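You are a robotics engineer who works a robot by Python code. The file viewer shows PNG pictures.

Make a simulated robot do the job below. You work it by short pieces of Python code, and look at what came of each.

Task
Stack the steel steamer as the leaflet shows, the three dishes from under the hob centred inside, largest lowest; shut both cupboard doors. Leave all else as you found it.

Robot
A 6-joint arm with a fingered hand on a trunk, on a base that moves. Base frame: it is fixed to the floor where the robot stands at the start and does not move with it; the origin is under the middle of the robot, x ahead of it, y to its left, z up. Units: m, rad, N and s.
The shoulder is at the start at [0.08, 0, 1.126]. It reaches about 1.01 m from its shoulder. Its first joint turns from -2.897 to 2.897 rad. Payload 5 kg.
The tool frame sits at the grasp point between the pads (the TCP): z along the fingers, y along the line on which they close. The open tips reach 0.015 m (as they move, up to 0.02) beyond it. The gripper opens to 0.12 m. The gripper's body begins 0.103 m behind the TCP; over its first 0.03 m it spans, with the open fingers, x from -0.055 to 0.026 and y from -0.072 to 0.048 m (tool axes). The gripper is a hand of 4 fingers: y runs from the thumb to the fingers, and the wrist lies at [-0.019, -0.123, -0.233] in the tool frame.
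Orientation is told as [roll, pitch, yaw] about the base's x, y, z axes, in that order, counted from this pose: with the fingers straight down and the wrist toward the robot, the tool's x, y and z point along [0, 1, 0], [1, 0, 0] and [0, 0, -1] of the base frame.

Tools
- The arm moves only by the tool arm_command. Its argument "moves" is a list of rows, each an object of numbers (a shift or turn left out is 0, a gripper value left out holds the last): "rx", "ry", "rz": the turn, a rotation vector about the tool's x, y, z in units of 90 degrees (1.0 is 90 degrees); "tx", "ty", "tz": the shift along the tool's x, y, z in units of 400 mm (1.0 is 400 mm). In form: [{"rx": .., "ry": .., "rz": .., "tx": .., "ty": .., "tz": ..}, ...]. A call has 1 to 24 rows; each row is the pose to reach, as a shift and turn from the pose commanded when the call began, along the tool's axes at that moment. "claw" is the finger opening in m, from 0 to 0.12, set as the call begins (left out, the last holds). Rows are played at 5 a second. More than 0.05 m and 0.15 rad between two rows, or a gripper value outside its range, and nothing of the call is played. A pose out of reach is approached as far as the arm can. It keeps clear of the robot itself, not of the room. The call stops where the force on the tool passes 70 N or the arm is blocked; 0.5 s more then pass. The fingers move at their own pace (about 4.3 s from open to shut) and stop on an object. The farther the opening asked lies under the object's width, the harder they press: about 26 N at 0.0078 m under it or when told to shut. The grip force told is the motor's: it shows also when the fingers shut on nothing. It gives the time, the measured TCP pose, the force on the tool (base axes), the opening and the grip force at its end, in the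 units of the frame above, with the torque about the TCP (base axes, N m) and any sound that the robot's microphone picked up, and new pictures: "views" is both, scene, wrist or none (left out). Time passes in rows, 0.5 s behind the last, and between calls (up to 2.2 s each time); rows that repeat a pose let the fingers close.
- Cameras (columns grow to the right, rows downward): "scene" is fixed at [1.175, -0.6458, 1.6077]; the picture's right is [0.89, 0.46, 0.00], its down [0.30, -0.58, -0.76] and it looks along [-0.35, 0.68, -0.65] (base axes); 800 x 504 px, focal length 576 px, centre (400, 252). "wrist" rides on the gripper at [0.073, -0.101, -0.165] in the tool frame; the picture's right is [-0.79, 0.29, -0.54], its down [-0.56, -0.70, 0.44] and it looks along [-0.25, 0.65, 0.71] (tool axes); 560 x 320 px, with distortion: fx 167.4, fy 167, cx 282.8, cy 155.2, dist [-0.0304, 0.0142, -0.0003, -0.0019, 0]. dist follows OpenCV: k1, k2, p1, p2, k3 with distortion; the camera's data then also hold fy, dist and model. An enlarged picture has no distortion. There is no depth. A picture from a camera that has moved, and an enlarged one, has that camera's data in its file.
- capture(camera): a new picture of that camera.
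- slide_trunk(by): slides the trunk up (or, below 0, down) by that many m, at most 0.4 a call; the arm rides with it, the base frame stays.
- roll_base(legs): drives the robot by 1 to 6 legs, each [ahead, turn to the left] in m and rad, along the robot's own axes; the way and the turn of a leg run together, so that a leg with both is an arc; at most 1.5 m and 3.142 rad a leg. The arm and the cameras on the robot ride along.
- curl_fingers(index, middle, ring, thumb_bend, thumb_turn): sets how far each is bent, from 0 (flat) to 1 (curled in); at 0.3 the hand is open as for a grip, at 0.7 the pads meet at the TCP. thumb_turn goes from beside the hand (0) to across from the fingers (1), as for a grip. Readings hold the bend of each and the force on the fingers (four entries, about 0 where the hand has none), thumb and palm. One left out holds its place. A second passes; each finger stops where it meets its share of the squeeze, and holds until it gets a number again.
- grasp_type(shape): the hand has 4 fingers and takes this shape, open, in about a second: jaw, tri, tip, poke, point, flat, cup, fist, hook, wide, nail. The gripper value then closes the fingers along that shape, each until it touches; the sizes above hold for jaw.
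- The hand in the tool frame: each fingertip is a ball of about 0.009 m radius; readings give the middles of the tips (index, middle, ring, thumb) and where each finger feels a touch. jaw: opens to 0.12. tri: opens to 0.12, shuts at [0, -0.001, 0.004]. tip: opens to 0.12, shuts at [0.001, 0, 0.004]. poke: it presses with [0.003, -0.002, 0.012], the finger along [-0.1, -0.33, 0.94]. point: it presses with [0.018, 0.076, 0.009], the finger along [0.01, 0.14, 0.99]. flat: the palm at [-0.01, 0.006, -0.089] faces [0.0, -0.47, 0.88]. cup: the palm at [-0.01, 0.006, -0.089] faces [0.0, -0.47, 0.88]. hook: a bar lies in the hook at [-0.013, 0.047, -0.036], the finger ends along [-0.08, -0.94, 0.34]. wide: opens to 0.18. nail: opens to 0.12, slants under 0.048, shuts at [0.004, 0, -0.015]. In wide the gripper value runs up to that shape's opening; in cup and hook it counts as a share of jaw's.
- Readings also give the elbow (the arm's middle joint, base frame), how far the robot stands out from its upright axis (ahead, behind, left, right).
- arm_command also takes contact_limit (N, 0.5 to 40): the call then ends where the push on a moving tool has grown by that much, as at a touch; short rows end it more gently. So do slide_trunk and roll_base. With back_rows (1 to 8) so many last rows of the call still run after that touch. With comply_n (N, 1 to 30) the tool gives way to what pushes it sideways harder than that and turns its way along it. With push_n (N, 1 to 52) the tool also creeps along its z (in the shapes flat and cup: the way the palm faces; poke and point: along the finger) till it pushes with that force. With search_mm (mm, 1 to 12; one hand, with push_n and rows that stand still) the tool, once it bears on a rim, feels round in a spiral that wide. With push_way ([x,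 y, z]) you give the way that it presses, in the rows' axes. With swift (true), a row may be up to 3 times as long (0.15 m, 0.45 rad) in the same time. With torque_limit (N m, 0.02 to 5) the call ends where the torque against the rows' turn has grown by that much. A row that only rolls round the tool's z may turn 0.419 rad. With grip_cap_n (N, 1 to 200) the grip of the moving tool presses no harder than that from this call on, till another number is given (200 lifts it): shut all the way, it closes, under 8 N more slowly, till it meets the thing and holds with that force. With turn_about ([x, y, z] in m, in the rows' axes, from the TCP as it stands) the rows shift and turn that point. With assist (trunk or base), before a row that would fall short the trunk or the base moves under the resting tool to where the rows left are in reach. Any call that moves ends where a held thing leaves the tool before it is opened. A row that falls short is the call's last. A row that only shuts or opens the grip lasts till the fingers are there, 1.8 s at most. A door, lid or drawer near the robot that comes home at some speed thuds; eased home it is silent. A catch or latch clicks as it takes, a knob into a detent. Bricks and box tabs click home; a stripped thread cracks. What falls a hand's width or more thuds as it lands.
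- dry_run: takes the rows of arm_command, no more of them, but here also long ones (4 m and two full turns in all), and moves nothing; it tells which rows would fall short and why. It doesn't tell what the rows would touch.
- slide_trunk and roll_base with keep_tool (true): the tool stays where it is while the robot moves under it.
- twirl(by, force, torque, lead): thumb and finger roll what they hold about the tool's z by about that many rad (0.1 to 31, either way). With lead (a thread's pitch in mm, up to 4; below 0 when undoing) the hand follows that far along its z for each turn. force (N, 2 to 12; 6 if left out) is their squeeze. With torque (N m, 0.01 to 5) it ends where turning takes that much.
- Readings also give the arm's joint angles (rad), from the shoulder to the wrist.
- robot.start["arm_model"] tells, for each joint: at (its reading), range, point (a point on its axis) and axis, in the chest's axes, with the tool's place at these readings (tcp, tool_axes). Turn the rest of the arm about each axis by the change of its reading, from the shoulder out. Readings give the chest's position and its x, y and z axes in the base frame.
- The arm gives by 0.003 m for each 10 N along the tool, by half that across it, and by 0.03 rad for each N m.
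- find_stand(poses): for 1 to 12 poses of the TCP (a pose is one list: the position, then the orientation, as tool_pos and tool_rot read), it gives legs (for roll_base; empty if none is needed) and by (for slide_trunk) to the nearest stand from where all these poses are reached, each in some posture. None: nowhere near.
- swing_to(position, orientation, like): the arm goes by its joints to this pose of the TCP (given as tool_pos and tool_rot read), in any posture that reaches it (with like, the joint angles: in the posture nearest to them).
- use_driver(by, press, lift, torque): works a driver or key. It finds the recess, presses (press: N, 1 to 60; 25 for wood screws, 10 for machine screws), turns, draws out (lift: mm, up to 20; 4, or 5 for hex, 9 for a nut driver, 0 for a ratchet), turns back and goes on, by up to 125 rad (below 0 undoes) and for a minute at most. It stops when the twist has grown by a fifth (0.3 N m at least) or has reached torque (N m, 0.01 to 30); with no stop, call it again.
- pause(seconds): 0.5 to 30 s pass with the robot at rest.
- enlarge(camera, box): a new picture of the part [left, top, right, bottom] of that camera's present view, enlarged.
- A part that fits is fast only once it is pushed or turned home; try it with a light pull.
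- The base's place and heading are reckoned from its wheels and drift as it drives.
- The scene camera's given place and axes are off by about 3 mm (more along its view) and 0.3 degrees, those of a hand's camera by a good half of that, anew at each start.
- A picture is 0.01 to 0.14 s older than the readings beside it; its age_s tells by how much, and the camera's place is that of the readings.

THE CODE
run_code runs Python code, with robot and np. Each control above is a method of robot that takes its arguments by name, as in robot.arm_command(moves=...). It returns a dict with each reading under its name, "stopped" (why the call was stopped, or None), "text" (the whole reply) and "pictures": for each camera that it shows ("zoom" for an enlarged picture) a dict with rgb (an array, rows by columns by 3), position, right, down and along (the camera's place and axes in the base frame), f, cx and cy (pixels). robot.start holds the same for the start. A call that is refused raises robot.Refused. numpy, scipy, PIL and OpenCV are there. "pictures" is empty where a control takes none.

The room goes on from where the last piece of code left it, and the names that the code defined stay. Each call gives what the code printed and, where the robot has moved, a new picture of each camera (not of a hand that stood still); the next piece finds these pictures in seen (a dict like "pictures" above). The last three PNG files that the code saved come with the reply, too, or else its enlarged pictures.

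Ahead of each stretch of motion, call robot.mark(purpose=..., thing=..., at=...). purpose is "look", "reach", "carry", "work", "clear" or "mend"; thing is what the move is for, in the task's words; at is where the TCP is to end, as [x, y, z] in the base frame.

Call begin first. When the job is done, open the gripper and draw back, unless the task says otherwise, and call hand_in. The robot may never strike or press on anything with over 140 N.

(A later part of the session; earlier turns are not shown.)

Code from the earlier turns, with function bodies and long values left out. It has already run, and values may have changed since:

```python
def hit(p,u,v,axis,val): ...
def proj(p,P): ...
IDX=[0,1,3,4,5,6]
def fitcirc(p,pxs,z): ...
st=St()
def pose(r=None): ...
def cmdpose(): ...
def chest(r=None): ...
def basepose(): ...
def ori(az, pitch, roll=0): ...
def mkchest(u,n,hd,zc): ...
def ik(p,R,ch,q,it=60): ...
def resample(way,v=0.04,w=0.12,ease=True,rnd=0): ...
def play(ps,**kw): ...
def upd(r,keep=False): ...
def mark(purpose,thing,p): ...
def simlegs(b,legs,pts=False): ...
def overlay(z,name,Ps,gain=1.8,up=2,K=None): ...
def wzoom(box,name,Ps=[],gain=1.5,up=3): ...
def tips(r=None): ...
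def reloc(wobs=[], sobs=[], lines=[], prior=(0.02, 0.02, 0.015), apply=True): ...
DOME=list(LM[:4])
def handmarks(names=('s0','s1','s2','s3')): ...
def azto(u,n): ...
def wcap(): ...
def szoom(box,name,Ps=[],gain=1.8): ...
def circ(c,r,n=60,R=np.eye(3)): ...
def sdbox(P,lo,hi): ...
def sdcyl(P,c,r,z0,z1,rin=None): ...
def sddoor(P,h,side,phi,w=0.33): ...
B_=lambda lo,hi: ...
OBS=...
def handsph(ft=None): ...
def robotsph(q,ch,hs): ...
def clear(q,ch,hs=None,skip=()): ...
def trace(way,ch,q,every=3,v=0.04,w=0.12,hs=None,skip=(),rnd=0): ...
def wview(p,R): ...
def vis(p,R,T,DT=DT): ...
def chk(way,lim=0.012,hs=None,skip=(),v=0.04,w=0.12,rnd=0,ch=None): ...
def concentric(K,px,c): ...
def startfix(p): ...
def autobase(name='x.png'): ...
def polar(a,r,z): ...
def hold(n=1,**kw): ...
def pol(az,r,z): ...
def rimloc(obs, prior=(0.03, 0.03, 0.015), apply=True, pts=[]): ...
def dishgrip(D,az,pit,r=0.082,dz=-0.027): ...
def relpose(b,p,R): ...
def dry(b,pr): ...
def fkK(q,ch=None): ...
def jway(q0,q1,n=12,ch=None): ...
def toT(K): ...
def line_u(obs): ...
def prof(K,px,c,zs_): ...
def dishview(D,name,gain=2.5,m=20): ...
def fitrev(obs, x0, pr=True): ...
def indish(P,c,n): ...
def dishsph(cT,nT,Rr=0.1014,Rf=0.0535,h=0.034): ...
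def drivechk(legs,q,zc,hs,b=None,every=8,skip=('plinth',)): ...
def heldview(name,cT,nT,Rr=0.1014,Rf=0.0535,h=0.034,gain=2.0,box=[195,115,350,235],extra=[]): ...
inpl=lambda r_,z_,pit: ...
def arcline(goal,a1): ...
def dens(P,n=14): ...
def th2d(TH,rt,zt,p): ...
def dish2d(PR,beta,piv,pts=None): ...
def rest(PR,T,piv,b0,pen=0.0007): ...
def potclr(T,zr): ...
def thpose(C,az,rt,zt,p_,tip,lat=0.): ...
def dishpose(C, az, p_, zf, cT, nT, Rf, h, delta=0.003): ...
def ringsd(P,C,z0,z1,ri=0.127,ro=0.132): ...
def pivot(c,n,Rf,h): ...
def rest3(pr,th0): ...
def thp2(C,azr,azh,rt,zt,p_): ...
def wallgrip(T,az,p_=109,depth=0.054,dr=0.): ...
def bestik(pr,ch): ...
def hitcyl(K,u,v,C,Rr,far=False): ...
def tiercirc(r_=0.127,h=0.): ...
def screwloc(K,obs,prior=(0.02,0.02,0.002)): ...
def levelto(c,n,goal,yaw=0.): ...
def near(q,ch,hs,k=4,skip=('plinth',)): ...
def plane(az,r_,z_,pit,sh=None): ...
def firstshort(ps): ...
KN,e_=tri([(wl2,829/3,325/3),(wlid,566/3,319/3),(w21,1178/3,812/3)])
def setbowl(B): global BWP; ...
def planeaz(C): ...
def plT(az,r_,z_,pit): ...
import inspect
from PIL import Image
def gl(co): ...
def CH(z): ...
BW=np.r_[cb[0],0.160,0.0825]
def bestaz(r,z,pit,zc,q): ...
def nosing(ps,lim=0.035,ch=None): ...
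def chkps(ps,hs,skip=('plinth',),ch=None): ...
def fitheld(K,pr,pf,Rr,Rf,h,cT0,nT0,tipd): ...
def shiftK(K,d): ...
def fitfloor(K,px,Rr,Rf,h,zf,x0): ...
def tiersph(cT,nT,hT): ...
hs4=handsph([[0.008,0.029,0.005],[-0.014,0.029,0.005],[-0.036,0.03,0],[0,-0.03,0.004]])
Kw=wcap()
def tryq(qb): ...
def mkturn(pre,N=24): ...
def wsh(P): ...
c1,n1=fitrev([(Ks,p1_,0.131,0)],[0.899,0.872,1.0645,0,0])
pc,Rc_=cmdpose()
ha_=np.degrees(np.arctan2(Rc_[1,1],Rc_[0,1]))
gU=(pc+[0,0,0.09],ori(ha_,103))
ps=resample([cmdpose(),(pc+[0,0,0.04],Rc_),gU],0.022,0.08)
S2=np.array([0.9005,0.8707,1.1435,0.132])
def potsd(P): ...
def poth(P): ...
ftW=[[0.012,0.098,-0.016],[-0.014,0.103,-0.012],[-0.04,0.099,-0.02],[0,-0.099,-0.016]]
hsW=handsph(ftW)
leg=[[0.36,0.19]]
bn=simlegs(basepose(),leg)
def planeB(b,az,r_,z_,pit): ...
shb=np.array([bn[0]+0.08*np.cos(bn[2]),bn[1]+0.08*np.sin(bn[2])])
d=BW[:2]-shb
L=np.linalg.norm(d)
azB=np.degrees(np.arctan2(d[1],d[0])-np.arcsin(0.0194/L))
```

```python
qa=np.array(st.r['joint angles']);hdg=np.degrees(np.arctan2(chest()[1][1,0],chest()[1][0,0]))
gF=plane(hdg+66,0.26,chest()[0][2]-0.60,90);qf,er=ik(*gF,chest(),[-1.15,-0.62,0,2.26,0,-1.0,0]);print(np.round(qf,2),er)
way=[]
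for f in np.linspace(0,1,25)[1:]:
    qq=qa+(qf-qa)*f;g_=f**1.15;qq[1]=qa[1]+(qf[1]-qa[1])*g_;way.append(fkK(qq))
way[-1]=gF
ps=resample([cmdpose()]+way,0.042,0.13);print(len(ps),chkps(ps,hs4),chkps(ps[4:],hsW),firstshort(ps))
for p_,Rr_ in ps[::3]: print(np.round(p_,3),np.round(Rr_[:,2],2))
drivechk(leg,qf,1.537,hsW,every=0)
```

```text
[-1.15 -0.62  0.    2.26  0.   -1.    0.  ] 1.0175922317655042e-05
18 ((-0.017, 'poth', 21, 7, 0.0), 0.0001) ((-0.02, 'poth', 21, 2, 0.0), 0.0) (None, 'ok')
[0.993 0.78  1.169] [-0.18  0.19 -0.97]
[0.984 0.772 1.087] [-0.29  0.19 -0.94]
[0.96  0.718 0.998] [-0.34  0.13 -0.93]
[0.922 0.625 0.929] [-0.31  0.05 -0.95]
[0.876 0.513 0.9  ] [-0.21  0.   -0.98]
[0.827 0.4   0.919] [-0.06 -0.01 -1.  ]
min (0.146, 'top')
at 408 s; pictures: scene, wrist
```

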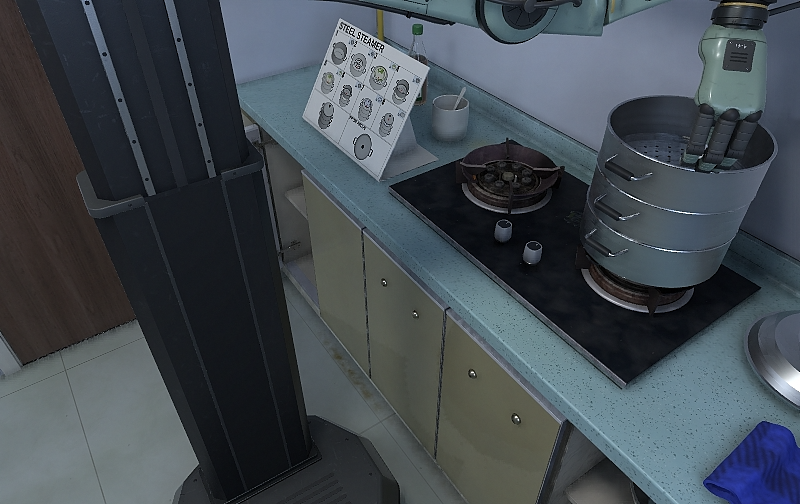

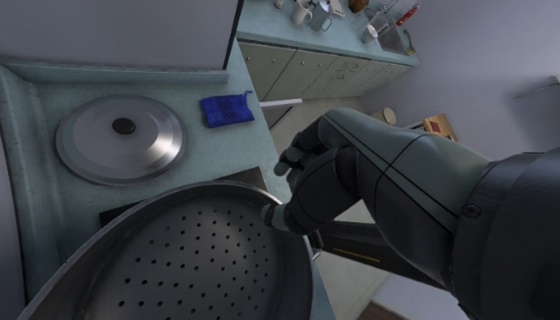

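```python
best=None
for c2_ in (0.4,0.6,0.8):
  for c4 in (1.7,2.0,2.3):
    for c6 in (-1.6,-1.9):
        qc=np.array([-1.22,c2_,0,c4,-0.15,c6,0.9]);Qs_=[(1-f)**2*qa+2*f*(1-f)*qc+f*f*qf for f in np.linspace(0,1,17)]
        way=[fkK(x) for x in Qs_];Ln=sum(np.linalg.norm(a[0]-b_[0]) for a,b_ in zip(way,way[1:]))
        cl=min(clear(x,chest(),hs4 if i<4 else hsW,('plinth',))[0] for i,x in enumerate(Qs_) if i>1)
        if cl>0.028 and (best is None or Ln<best[0]): best=(Ln,cl,qc,way[1:])
print(best[:3]);way=best[3];way[-1]=gF
ps=resample([cmdpose()]+way,0.04,0.13);res=chkps(ps,hs4);fs=firstshort(ps);print(len(ps),res,chkps(ps[3:],hsW),fs)
for p_,Rr_ in ps[::3]: print(np.round(p_,3),np.round(Rr_[:,2],2))
```

```text
(np.float64(0.5873366370359911), 0.035, array([-1.22,  0.6 ,  0.  ,  2.3 , -0.15, -1.9 ,  0.9 ]))
22 ((0.007, 'poth', 25, 9, 0.0), 0.0001) ((0.034, 'poth', 10, 10, 0.0), 0.0) (None, 'ok')
[0.993 0.782 1.185] [-0.17  0.21 -0.96]
[0.99  0.796 1.208] [-0.25  0.34 -0.91]
[0.975 0.767 1.201] [-0.28  0.37 -0.89]
[0.95  0.702 1.161] [-0.25  0.34 -0.91]
[0.916 0.613 1.096] [-0.17  0.26 -0.95]
[0.88  0.522 1.031] [-0.09  0.16 -0.98]
[0.841 0.429 0.973] [-0.03  0.07 -1.  ]
[0.811 0.361 0.937] [ 0.  0. -1.]
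at 408 s; pictures: scene, wrist
```

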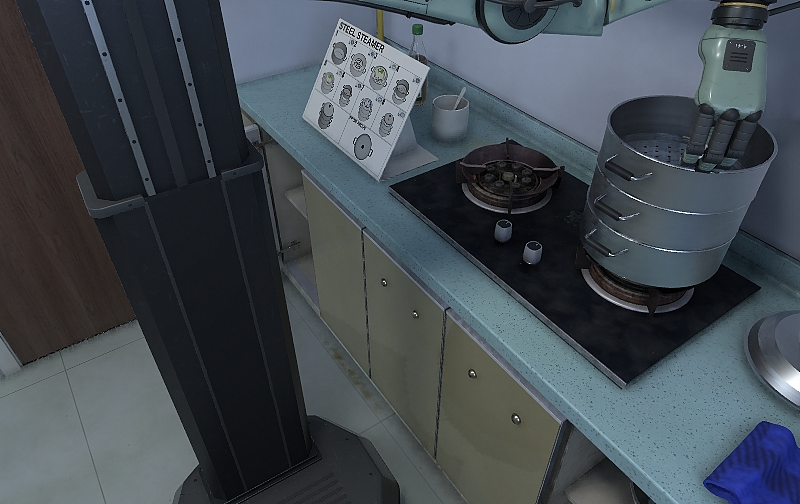

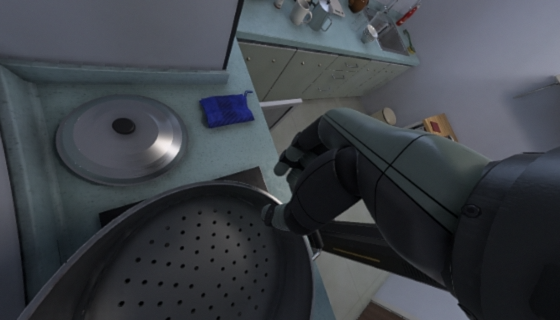

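```python
hs10=handsph([[0.008,0.059,0.005],[-0.014,0.059,0.005],[-0.036,0.06,0],[0,-0.06,0.003]])
qc=np.array([-1.13,0.62,0,2.3,-0.15,-1.95,0.9]);way=[fkK((1-f)**2*qa+2*f*(1-f)*qc+f*f*qf) for f in np.linspace(0,1,17)[1:]];way[-1]=gF
ps=resample([cmdpose()]+way,0.04,0.13);rs=[chkps(ps[2:],h) for h in (hs4,hs10,hsW)];fs=firstshort(ps);print(len(ps),rs,fs)
assert min(r[0][0] for r in rs)>0.02 and fs[0] is None
mark('reach','blue bowl',[BW[0],BW[1],0.14])
play(ps,claw=0.18)
print(st.r['fingertips'],st.r['shape'])
upd(robot.roll_base(legs=[[0.357,0.205]]))
print(st.r['fingertips'])
Kw=wcap();print(DOME,proj(Kw,np.array(list(DOME.values()) if isinstance(DOME,dict) else DOME)))
overlay(robot.capture(camera='wrist')['pictures']['wrist'],'w.png',[],1.4,3,Kw)
```

```text
22 [((0.005, 'poth', 25, 7, 0.0), 0.0001), ((0.014, 'poth', 25, 7, 0.0), 0.0001), ((0.043, 'poth', 25, 7, 0.0), 0.0001)] (None, 'ok')
Traceback (most recent call last):
  File "code223", line 4, in <module>
    assert min(r[0][0] for r in rs)>0.02 and fs[0] is None
           ^^^^^^^^^^^^^^^^^^^^^^^^^^^^^^^^^^^^^^^^^^^^^^^
AssertionError
at 408 s; pictures: scene, wrist
```

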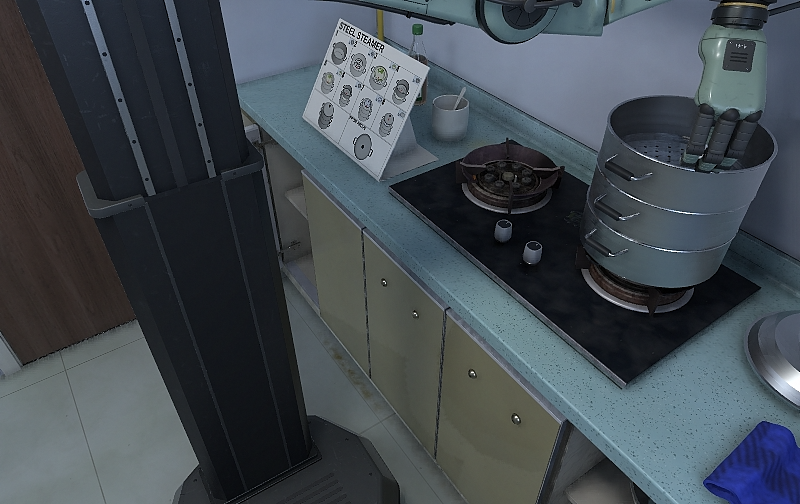

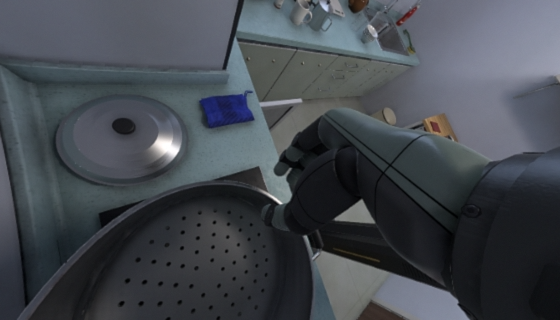

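```python
qc=np.array([-1.16,0.6,0,2.3,-0.15,-1.9,0.9]);way=[fkK((1-f)**2*qa+2*f*(1-f)*qc+f*f*qf) for f in np.linspace(0,1,17)[1:]];way[-1]=gF
ps=resample([cmdpose()]+way,0.038,0.13);ps=[(p_+[0,0,0.028*np.exp(-((i-10.5)/4.)**2)],R_) for i,(p_,R_) in enumerate(ps)]
rs=[chkps(ps[2:],h) for h in (hs4,hs10,hsW)];fs=firstshort(ps);print(len(ps),rs,fs,max(np.linalg.norm(a[0]-b_[0]) for a,b_ in zip(ps,ps[1:])))
assert min(r[0][0] for r in rs)>0.02 and fs[0] is None
mark('reach','blue bowl',[BW[0],BW[1],0.14])
play(ps,claw=0.18)
print(st.r['fingertips'],st.r['shape'])
upd(robot.roll_base(legs=[[0.357,0.205]]))
print(st.r['fingertips'])
Kw=wcap();print(DOME)
Image.fromarray(Kw['rgb']).resize((1680,960),Image.LANCZOS).save('w.png')
```

```text
22 [((0.022, 'poth', 10, 8, 0.0), 0.0001), ((0.03, 'poth', 25, 7, 0.0), 0.0001), ((0.048, 'poth', 10, 11, 0.0), 0.0001)] (None, 'ok') 0.04125080667811433
t 413.3 stop None TCP [0.8096 0.3611 0.938 ] z [ 0.0018 -0.0054 -1.    ] y [ 0.4487  0.8937 -0.004 ]
 F [-0.2 -0.2 -0.4] T [0.06 0.   0.  ] gap 0.1791 grip 0.1 ff [0.1, 0.1, 0.0, 0.1, 0.0, 0.0] bend [0.14, 0.16, 0.12, 0.0, 1.0]
 q [-1.166, -0.62, 0.0, 2.267, -0.016, -1.005, 0.019] chest z 1.5374 base [ 0.634   0.1215 -0.0475]
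  | joints allow a turn about the tool's z of: [1.396, 0.0]
[[0.0083, 0.0989, -0.0196], [-0.0136, 0.0984, -0.0178], [-0.0359, 0.0987, -0.0231], [0.0003, -0.0997, -0.0183]] wide
t 415.6 stop None TCP [1.1259 0.4147 0.9381] z [-0.0032 -0.0043 -1.    ] y [ 0.2554  0.9668 -0.005 ]
 F [ 1.  -0.1 -0.7] T [ 0.    0.05 -0.01] gap 0.1791 grip 0.1 ff [0.1, 0.0, 0.1, 0.1, 0.0, 0.0] bend [0.14, 0.16, 0.12, 0.0, 1.0]
 q [-1.164, -0.616, 0.0, 2.267, -0.012, -1.009, 0.017] chest z 1.5365 base [0.9959 0.1417 0.1685]
[[0.0083, 0.0989, -0.0196], [-0.0136, 0.0984, -0.0178], [-0.0359, 0.0987, -0.0231], [0.0003, -0.0997, -0.0183]]
[array([0.451 , 0.5485, 0.6178]), array([0.5836, 0.549 , 0.6174]), array([0.7939, 0.5478, 0.6184]), array([0.9274, 0.5479, 0.6177])]
at 416 s; pictures: scene, wrist, w.png
```

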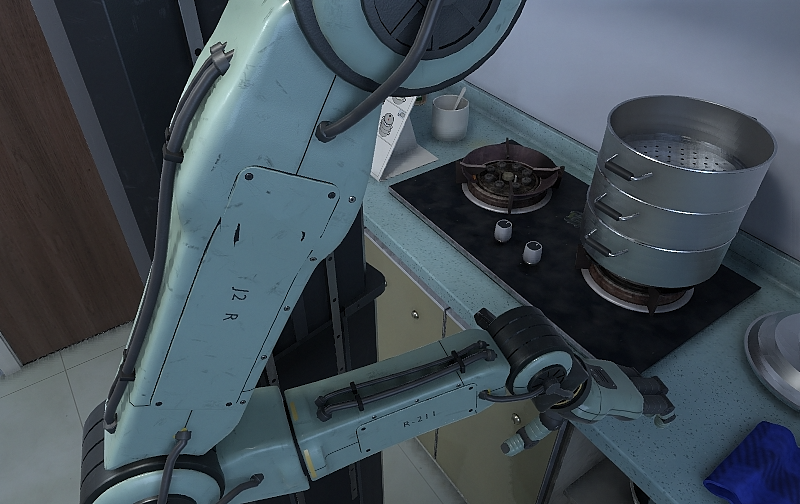

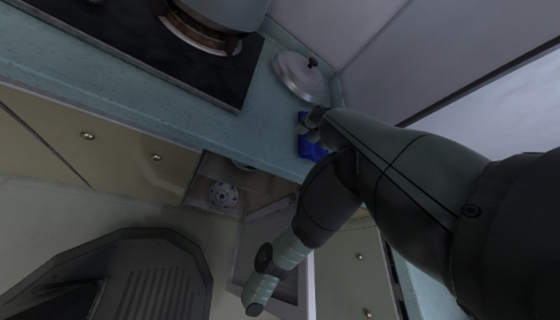

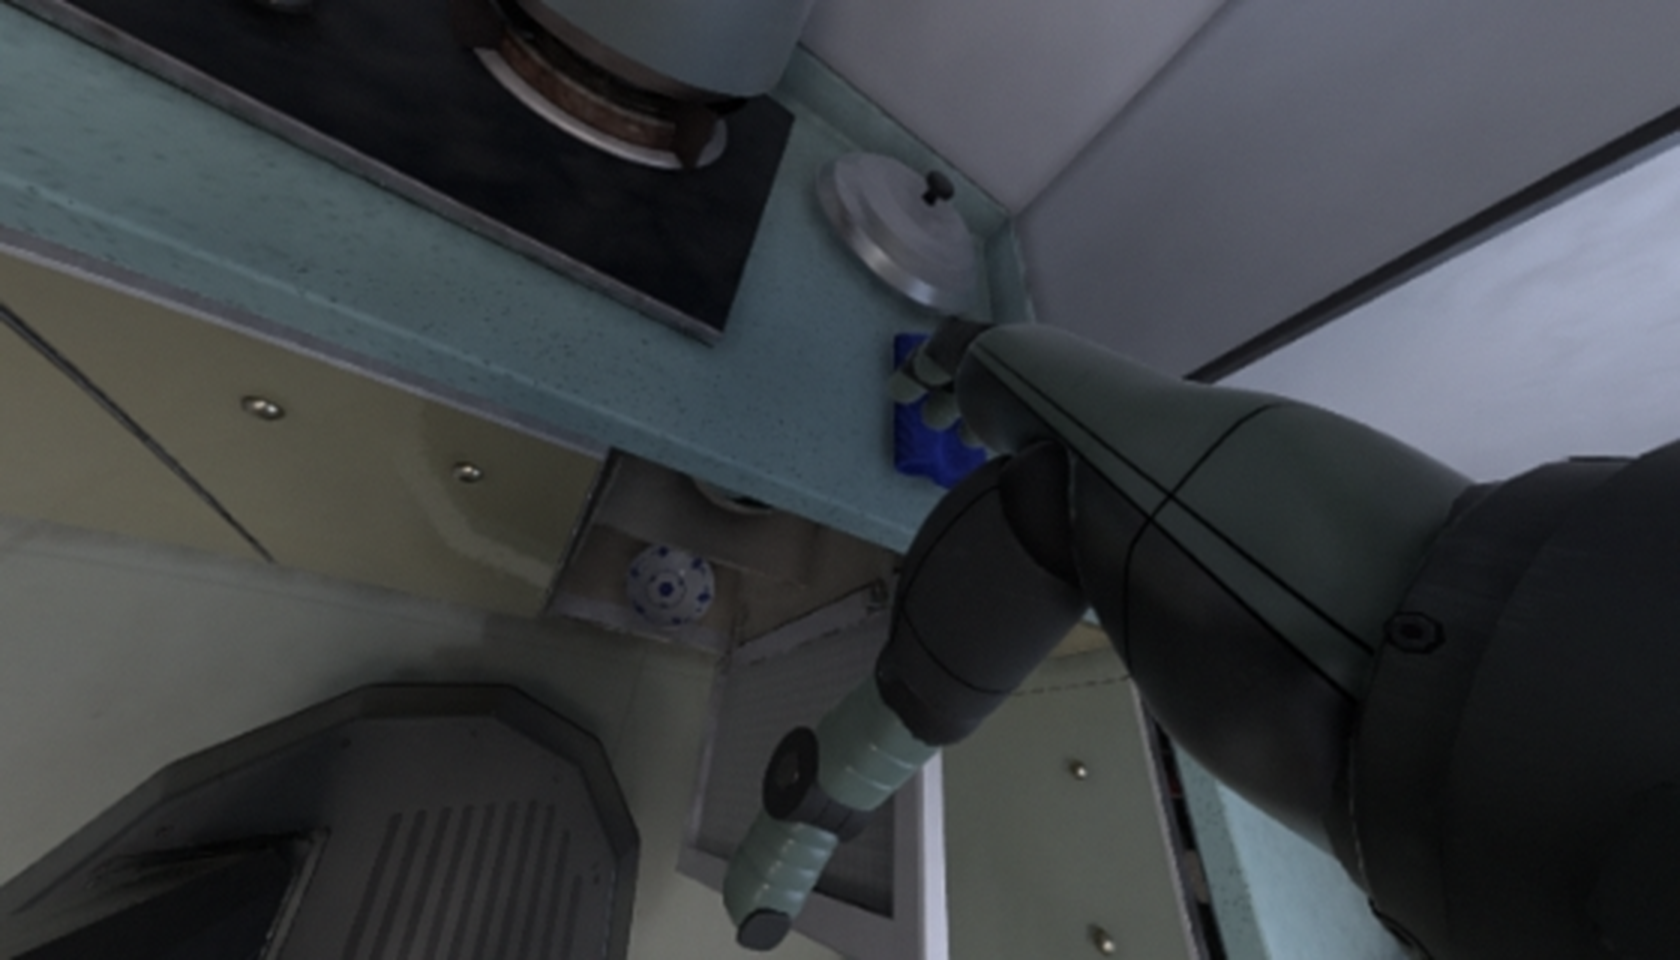

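```python
Ka=wzoom([70,110,180,180],'a.png',DOME[2:],gain=1.6)
Kk=wzoom([260,40,355,105],'k.png',[KN],gain=2.0)
Ks=szoom([560,340,700,440],'s.png',np.r_[handmarks(),tips()],gain=1.4)
```

```text
at 416 s; pictures: a.png, k.png, s.png
```

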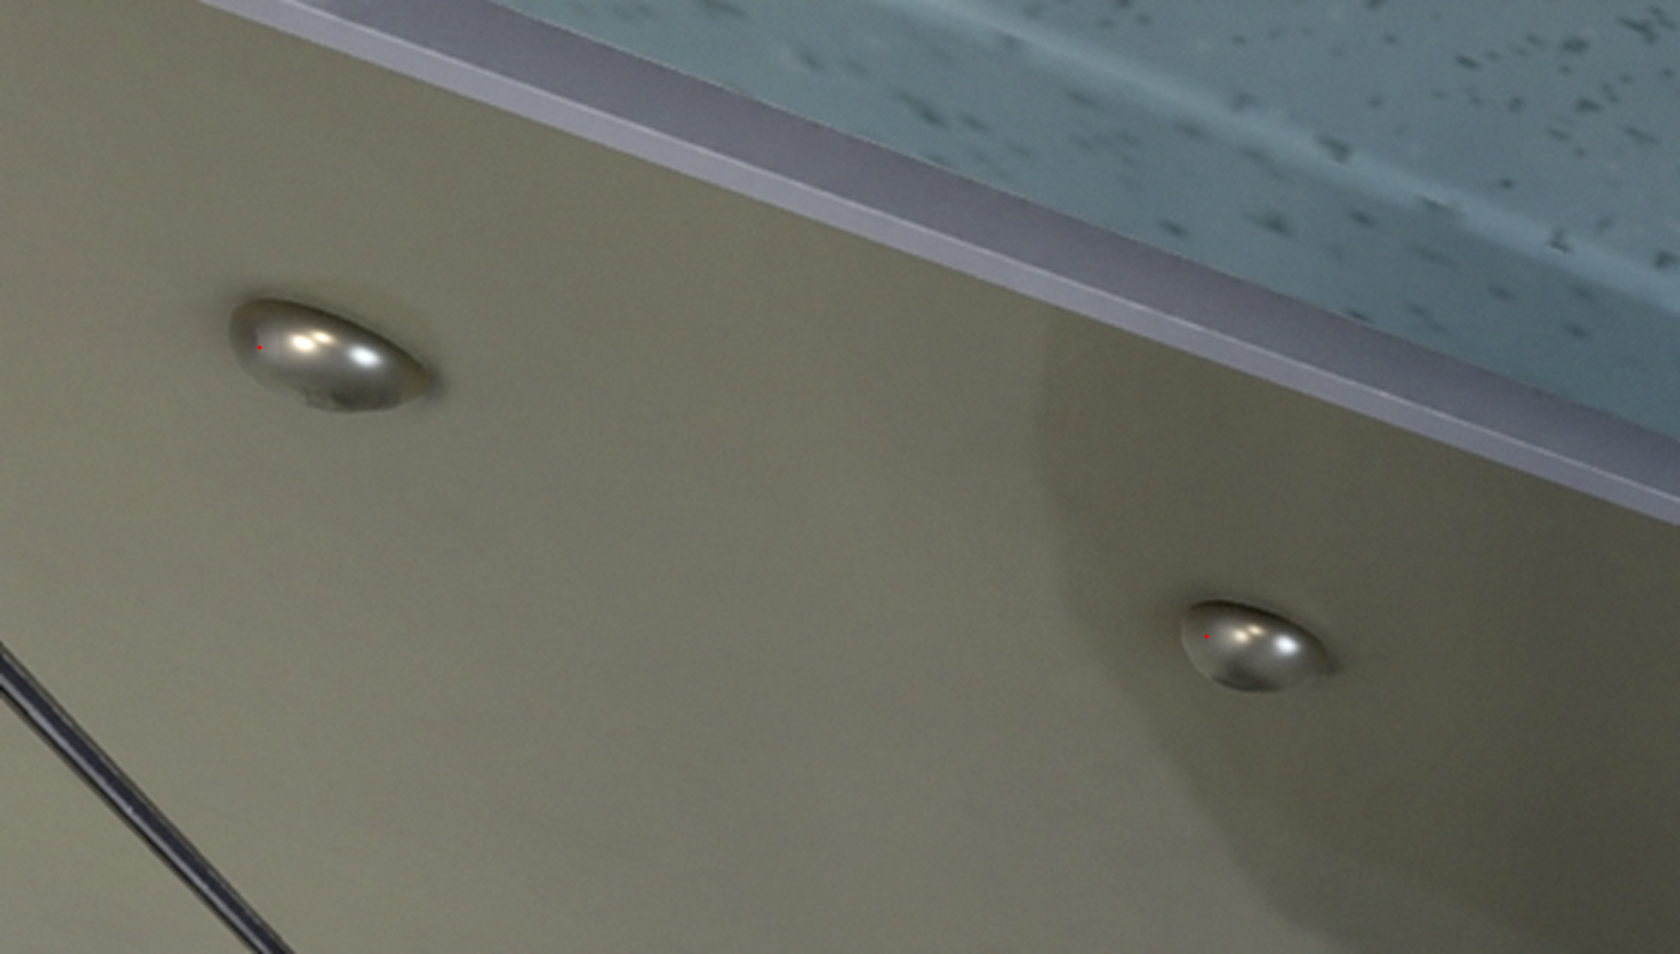

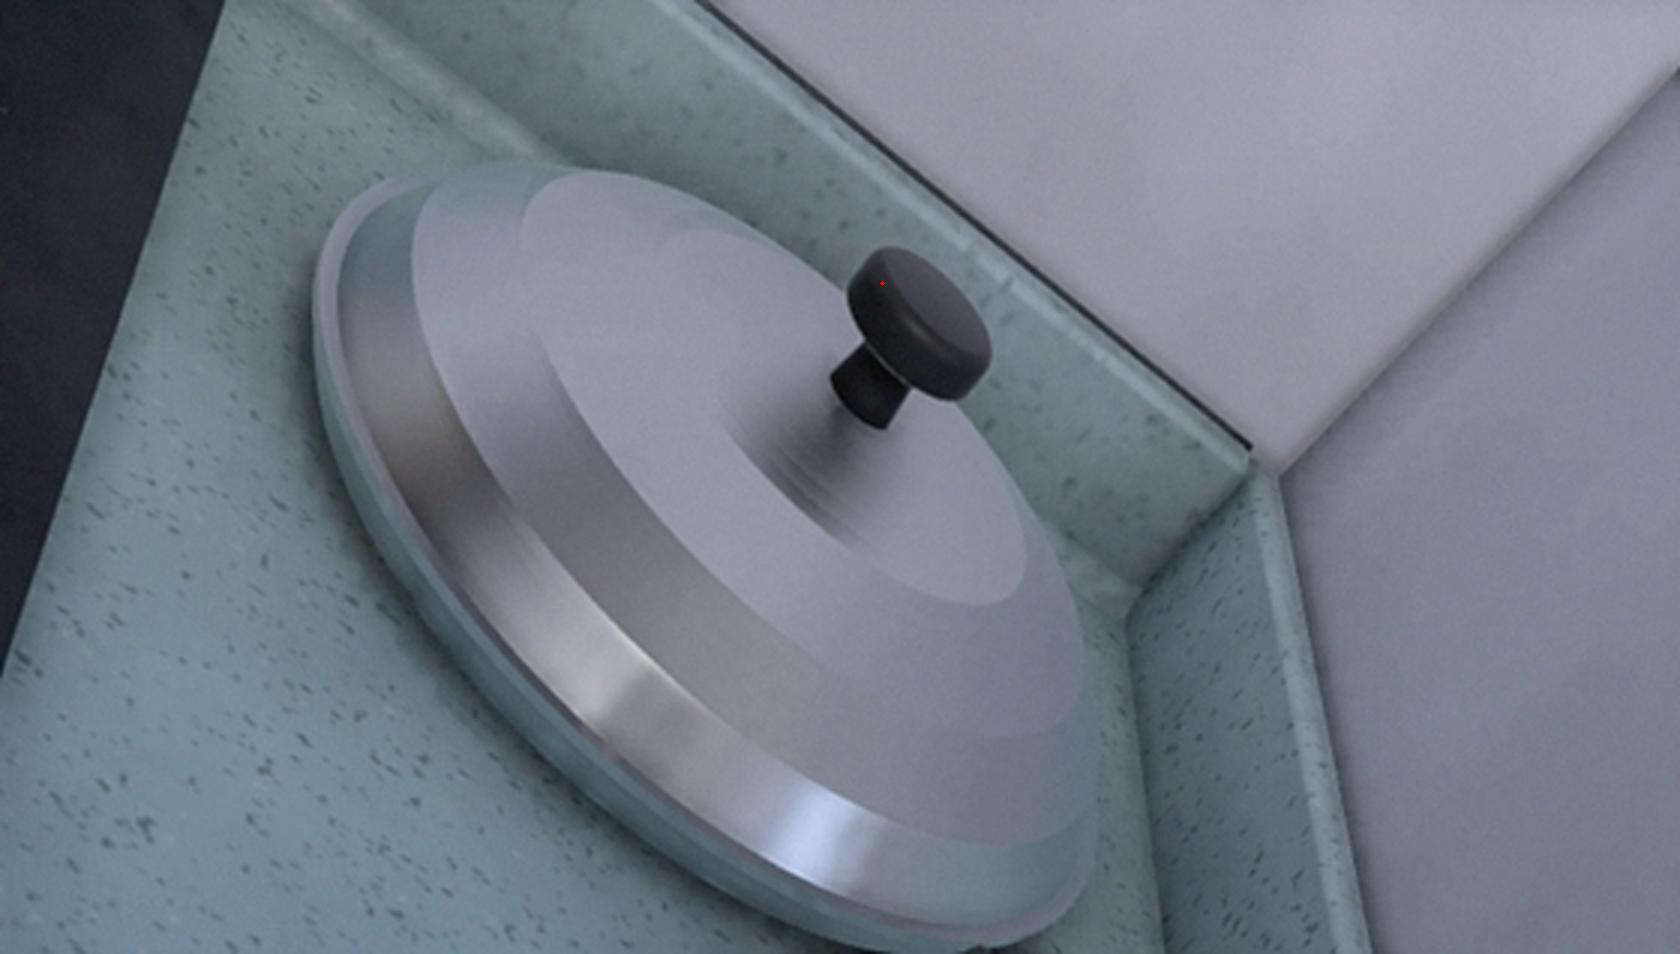

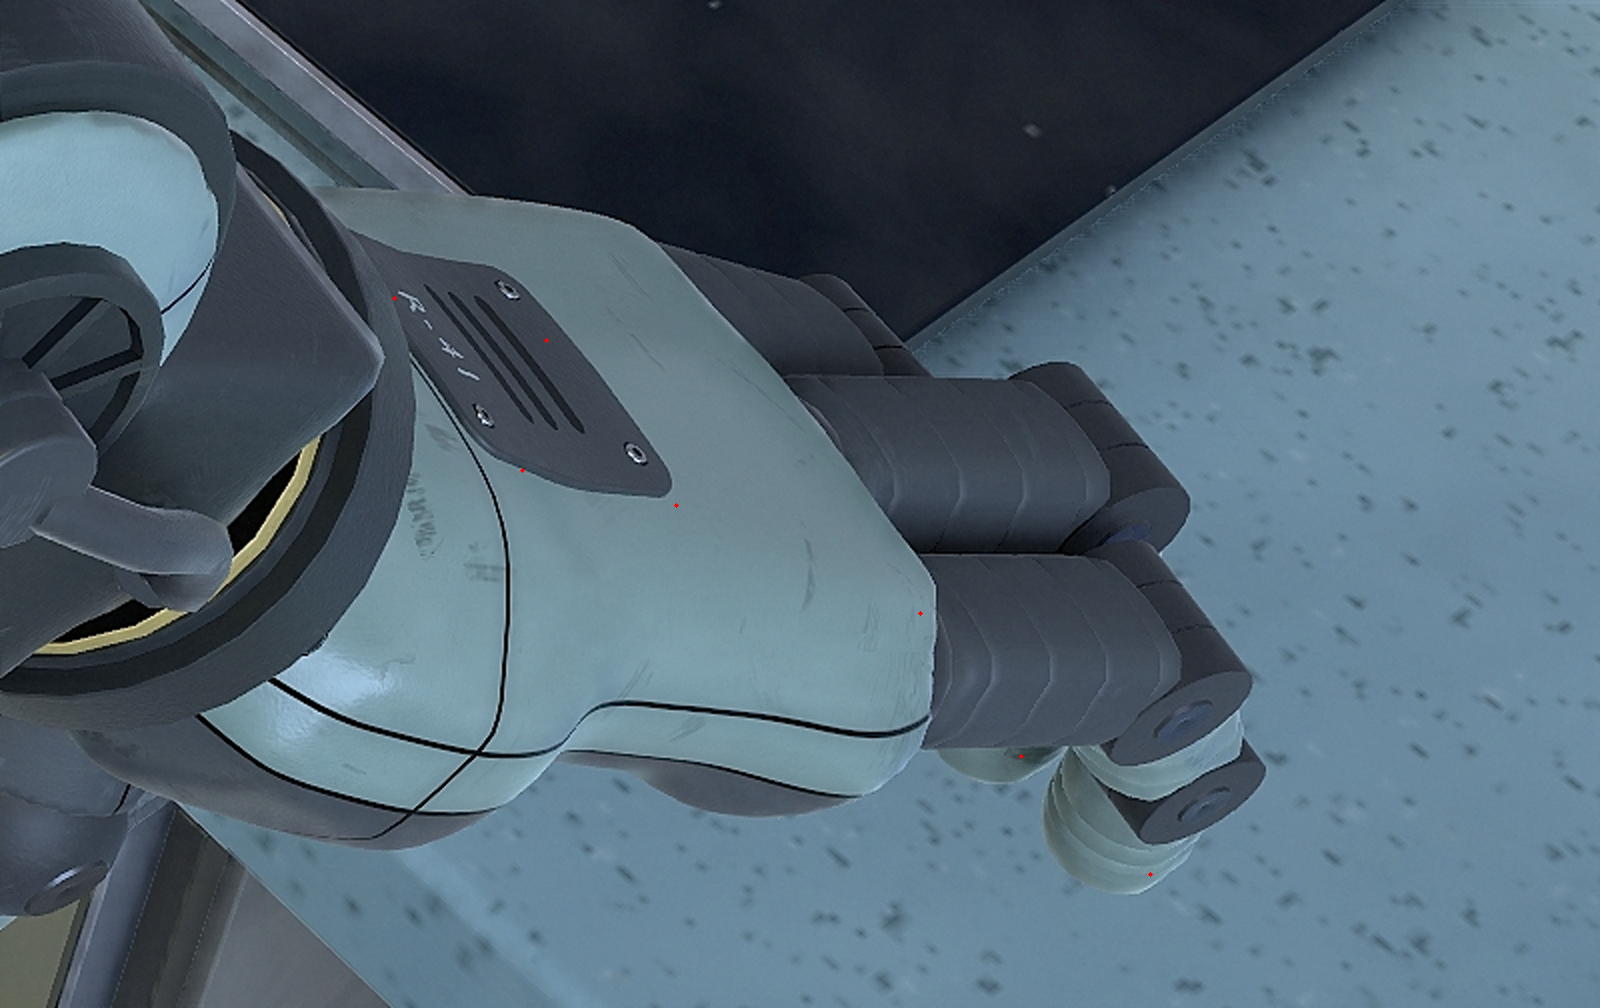

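```python
hm=np.array(handmarks());U=proj(Ks,hm)*2;so=[]
for pr_,ob in (((546,341),(507,289)),((676,505),(636,453)),((522,470),(483,414))):
    so.append((Ks,ob[0]/2,ob[1]/2,hm[np.linalg.norm(U-pr_,axis=1).argmin()]))
fx=reloc([(Ka,328/3,354/3,DOME[2]),(Ka,1254/3,646/3,DOME[3]),(Kk,919/3,323/3,KN)],so,prior=(.03,.03,.03));Kk=fx(Kk)
print(basepose(),pose()[0],tips(),planeaz(BW),planeaz(S2),planeaz(KN))
hsW=handsph();P_,R_=pose();print((np.array([[x,0.116,-0.04] for x in (-0.05,0.02)])@R_.T+P_))
print([np.round(hit(Kk,u/3,v/3,1,KN[1]),4) for u,v in ((919,323),(930,305),(905,343),(860,400),(848,300),(992,350),(832,378),(887,427))])
```

```text
reloc [-0.007   0.0016  0.0102] sd [0.0008 0.0009 0.0033] res [-0.3 -0.4 -0.  -0.3 -0.4 -0.1  0.5 -0.2  0.  -0.2 -0.2 -0.1 -0.  -0.1
 -0.1 -0.3 -0.3 -0.1 -0.2  0.1  0.3]
[0.9917 0.1421 0.1787] [1.1189 0.4164 0.9381] [[1.1352 0.5144 0.9572]
 [1.1563 0.5085 0.9554]
 [1.178  0.5034 0.9606]
 [1.0942 0.3199 0.9569]] (np.float64(72.99783846285534), np.float64(0.5154504795391572)) (np.float64(102.33544715646298), np.float64(0.732933776917828)) (np.float64(77.52093879886651), np.float64(0.8046863286808305))
[[1.196  0.5167 0.9774]
 [1.1281 0.5339 0.9776]]
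[array([1.231 , 0.9487, 0.8885]), array([1.2304, 0.9487, 0.8932]), array([1.2314, 0.9487, 0.883 ]), array([1.2315, 0.9487, 0.866 ]), array([1.2135, 0.9487, 0.8828]), array([1.2499, 0.9487, 0.8939]), array([1.2223, 0.9487, 0.8661]), array([1.2414, 0.9487, 0.8647])]
at 416 s; pictures: none, as the robot has not moved
```

```python
g=plane(74,0.24,0.938,90);ps=resample([cmdpose(),g],0.015);fs=firstshort(ps);print(fs,(np.array([[x,0.116,-0.04] for x in (-0.05,0.02)])@g[1].T+g[0]))
assert fs[0] is None
play(ps)
upd(robot.slide_trunk(by=-0.39))
Kb=dishview(BW,'b.png',gain=2,m=10)
upd(robot.slide_trunk(by=0.95-chest()[0][2]))
U=proj(wcap(),np.array(circ(BW[:3],BW[3])));lo=U.min(0)-25;hi=U.max(0)+25
Kb=wzoom([int(lo[0]),int(lo[1]),int(hi[0]),int(hi[1])],'b.png',circ(BW[:3],BW[3]),gain=1.8)
Kf=wzoom([220,90,400,320],'f.png',tips(),gain=2.2)
```

```text
(None, 'ok') [[1.2036 0.4926 0.978 ]
 [1.1363 0.5119 0.978 ]]
t 416.6 stop None TCP [1.1192 0.3944 0.9384] z [ 0.0001 -0.0032 -1.    ] y [ 0.2793  0.9602 -0.003 ]
 F [ 1.1 -0.4 -0.2] T [-0.01  0.02  0.  ] gap 0.1791 grip 0.0 ff [0.0, 0.0, 0.1, 0.0, 0.1, 0.0] bend [0.14, 0.16, 0.12, 0.0, 1.0]
 q [-1.126, -0.674, 0.0, 2.29, -0.009, -0.972, 0.012] chest z 1.5393 base [0.9942 0.1452 0.1767]
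  | joints allow a turn about the tool's z of: [0.0, 0.0]
t 422.2 stop None TCP [1.119  0.3943 0.5483] z [ 0.0001 -0.0032 -1.    ] y [ 0.2793  0.9602 -0.003 ]
 F [-0.3 -0.9  1. ] T [-0.01 -0.01  0.01] gap 0.1791 grip 0.1 ff [0.1, 0.0, 0.0, 0.0, 0.0, 0.0] bend [0.14, 0.16, 0.12, 0.0, 1.0]
 q [-1.122, -0.674, 0.0, 2.288, -0.007, -0.972, 0.007] chest z 1.1494 base [0.9942 0.1452 0.1767]
t 425.2 stop None TCP [1.1201 0.3946 0.3501] z [ 0.0001 -0.0032 -1.    ] y [ 0.2793  0.9602 -0.003 ]
 F [ 0.5 -0.2 -0.2] T [ 0.02 -0.03  0.03] gap 0.1791 grip 0.0 ff [0.1, 0.0, 0.0, 0.0, 0.0, 0.0] bend [0.14, 0.16, 0.12, 0.0, 1.0]
 q [-1.122, -0.674, 0.0, 2.288, -0.007, -0.972, 0.007] chest z 0.9499 base [0.9942 0.1452 0.1767]
at 425 s; pictures: scene, wrist, b.png, f.png
```

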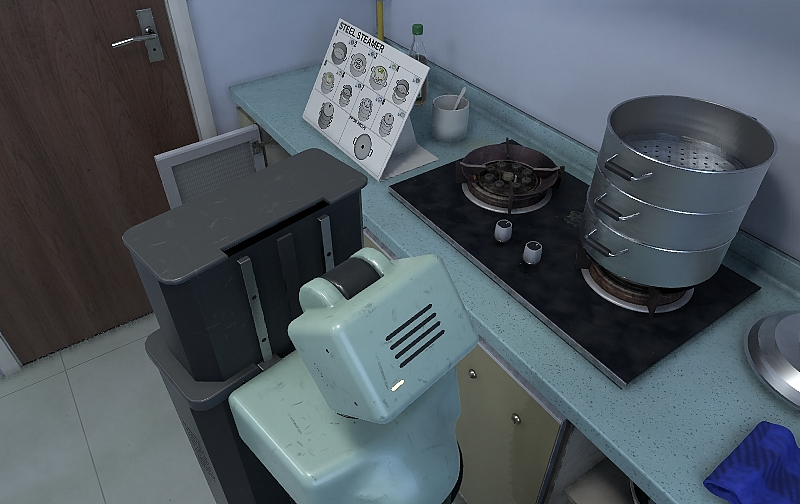

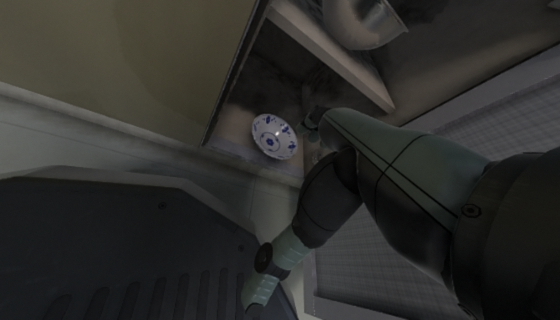

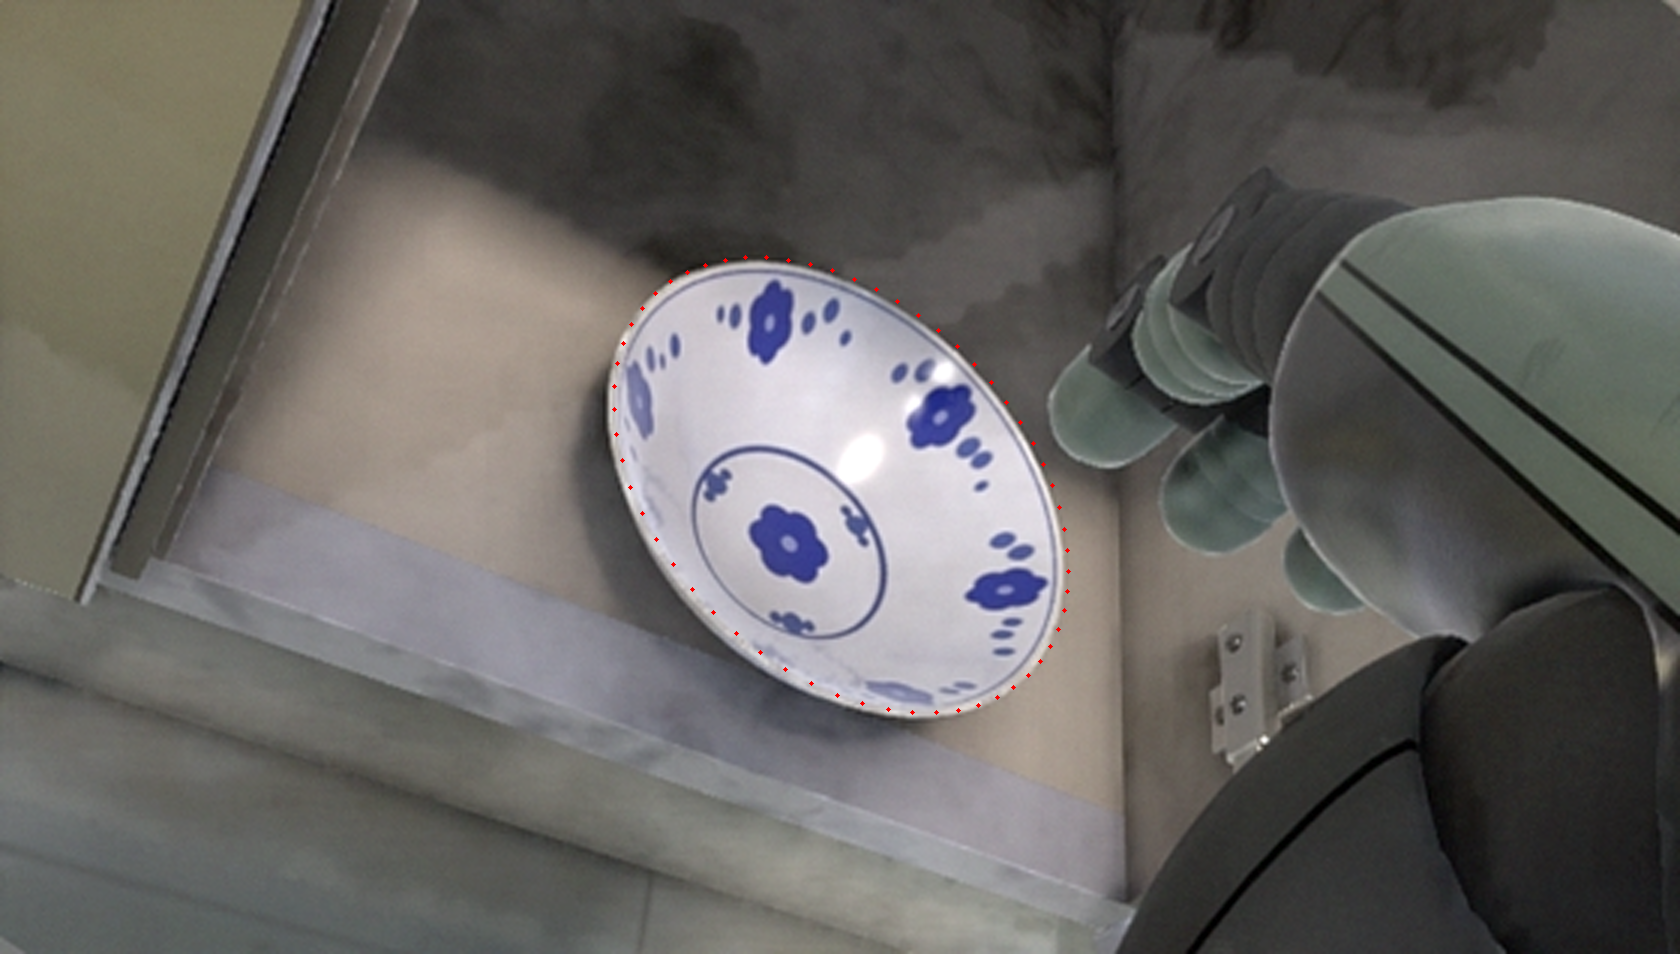

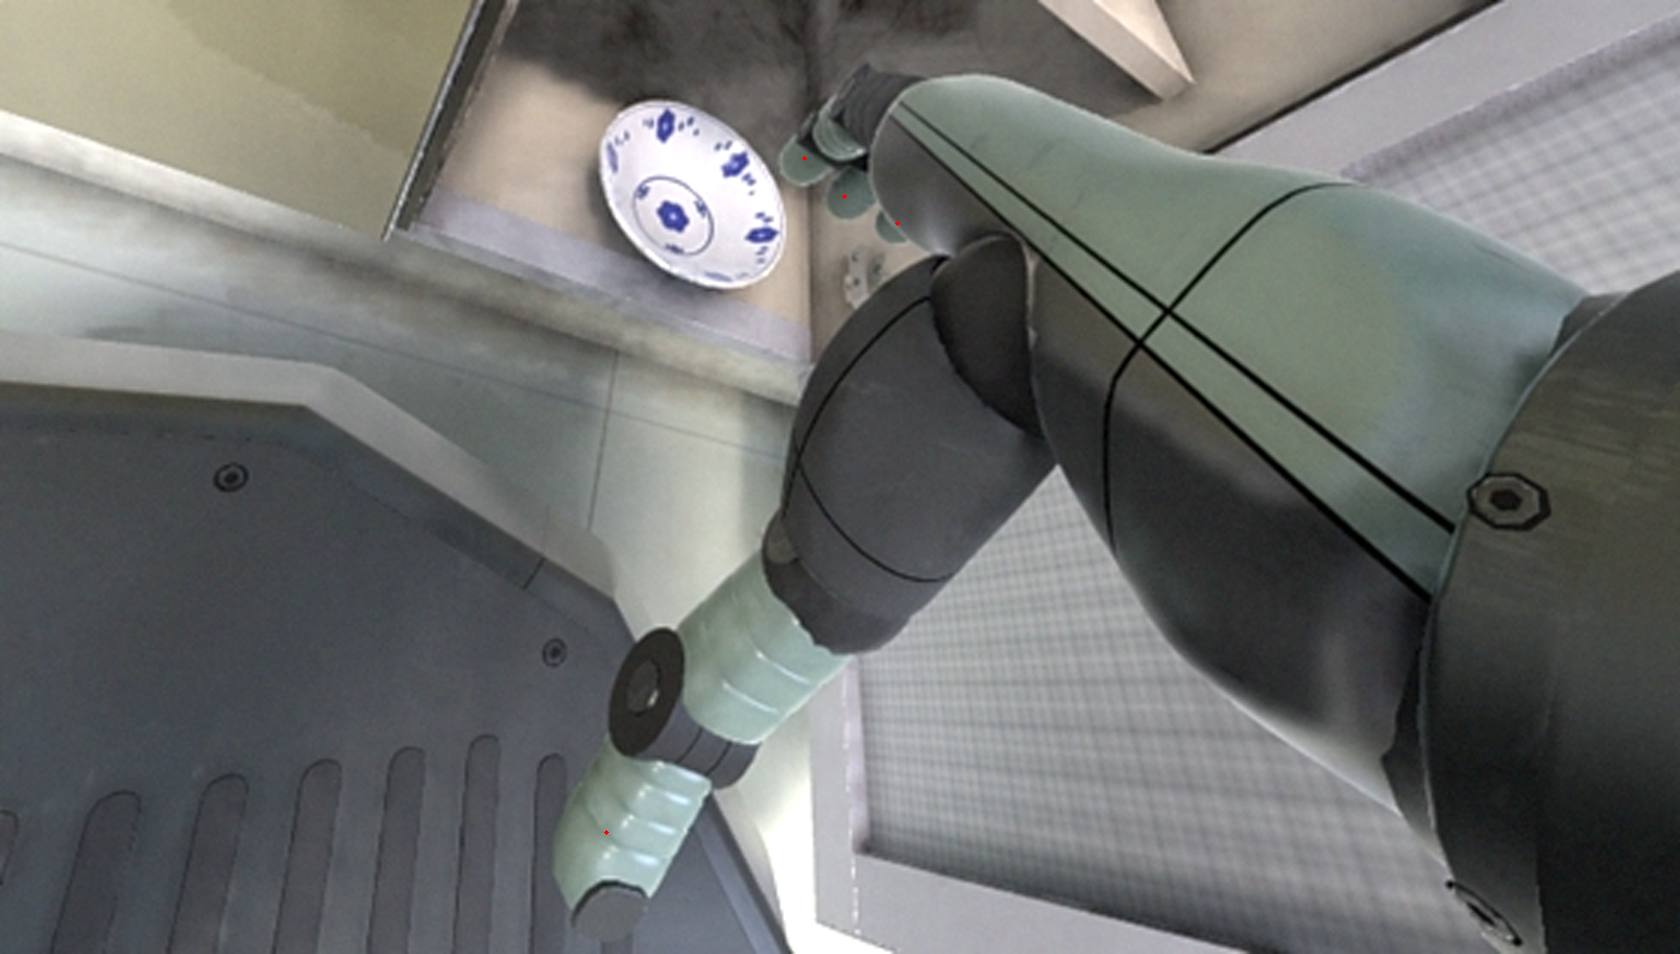

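```python
KT_=toT(Kf);print('thumb knuckles',hit(KT_,685/3,715/3,0,0.0),hit(KT_,830/3,590/3,0,0.002),'index',hit(KT_,830/3,135/3,0,0.009),hit(KT_,858/3,100/3,0,0.009))
px=np.array([(750,259),(680,277),(630,322),(608,400),(622,490),(665,575),(730,645),(810,696),(910,718),(1000,699),(1052,645),(1067,570),(1050,485),(1004,403),(935,332),(850,281)])/3
print(fitcirc(Kb,px,0.160));BW=np.r_[fitcirc(Kb,px,0.160)[0],0.160,0.0825];setbowl(BW)
def bowlgrip(B,z,xo=-0.005):
    a,r_=planeaz(B);a+=np.degrees(-xo/r_);return plane(a,r_,z,90),a,r_
gB,azB,rB=bowlgrip(BW,0.137);print(gB[0],azB,rB,gB[1].T@(BW[:3]-gB[0]))
wi=[plane(azB,0.34,0.325,90),plane(azB,0.43,0.255,90),plane(azB,0.485,0.195,90),plane(azB,rB,0.168,90)]
ps=resample([cmdpose()]+wi,0.032,rnd=1);res=chkps(ps,hsW);fs=firstshort(ps+[gB]);print(res,fs,chkps(ps,hsW,skip=('plinth','bowl')))
assert res[0][0]>0.01 and fs[0] is None
mark('reach','blue bowl',gB[0])
play(ps)
Kb=wzoom([200,100,360,320],'b.png',np.r_[circ(BW[:3],BW[3]),tips(),tips()*[1,1,0]+[0,0,0.16]],gain=1.8)
print(indish(tips(),BW[:3],np.array([0,0,1.])))
```

```text
thumb knuckles [ 0.     -0.0803 -0.0342] [ 0.002  -0.0624 -0.0726] index [ 0.009   0.0965 -0.0359] [ 0.009   0.1049 -0.0483]
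(array([1.207 , 0.6546]), 0.0832, 0.0006)
[1.2021 0.6558 0.137 ] 73.18061660412222 0.5147104436894057 [-0.005   0.0002 -0.023 ]
((0.021, 'bowl', 15, 11, 0.0), 0.0) (None, 'ok') ((0.026, 'mid', 4, 8, 0.0), 0.0)
t 427.9 stop None TCP [1.2045 0.6569 0.1667] z [ 0.0054  0.0005 -1.    ] y [0.2851 0.9585 0.002 ]
 F [0.4 0.4 0.1] T [ 0.01  0.01 -0.02] gap 0.1791 grip 0.0 ff [0.1, 0.0, 0.0, 0.0, 0.0, 0.0] bend [0.14, 0.16, 0.12, 0.0, 1.0]
 q [-1.103, 0.113, 0.0, 1.117, 0.0, -0.583, -0.007] chest z 0.9499 base [0.9942 0.1452 0.1767]
  | joints allow a turn about the tool's z of: [1.396, -1.222]
[[0.101  0.0265]
 [0.1004 0.0248]
 [0.1054 0.0302]
 [0.0983 0.0248]]
at 428 s; pictures: scene, wrist, b.png
```

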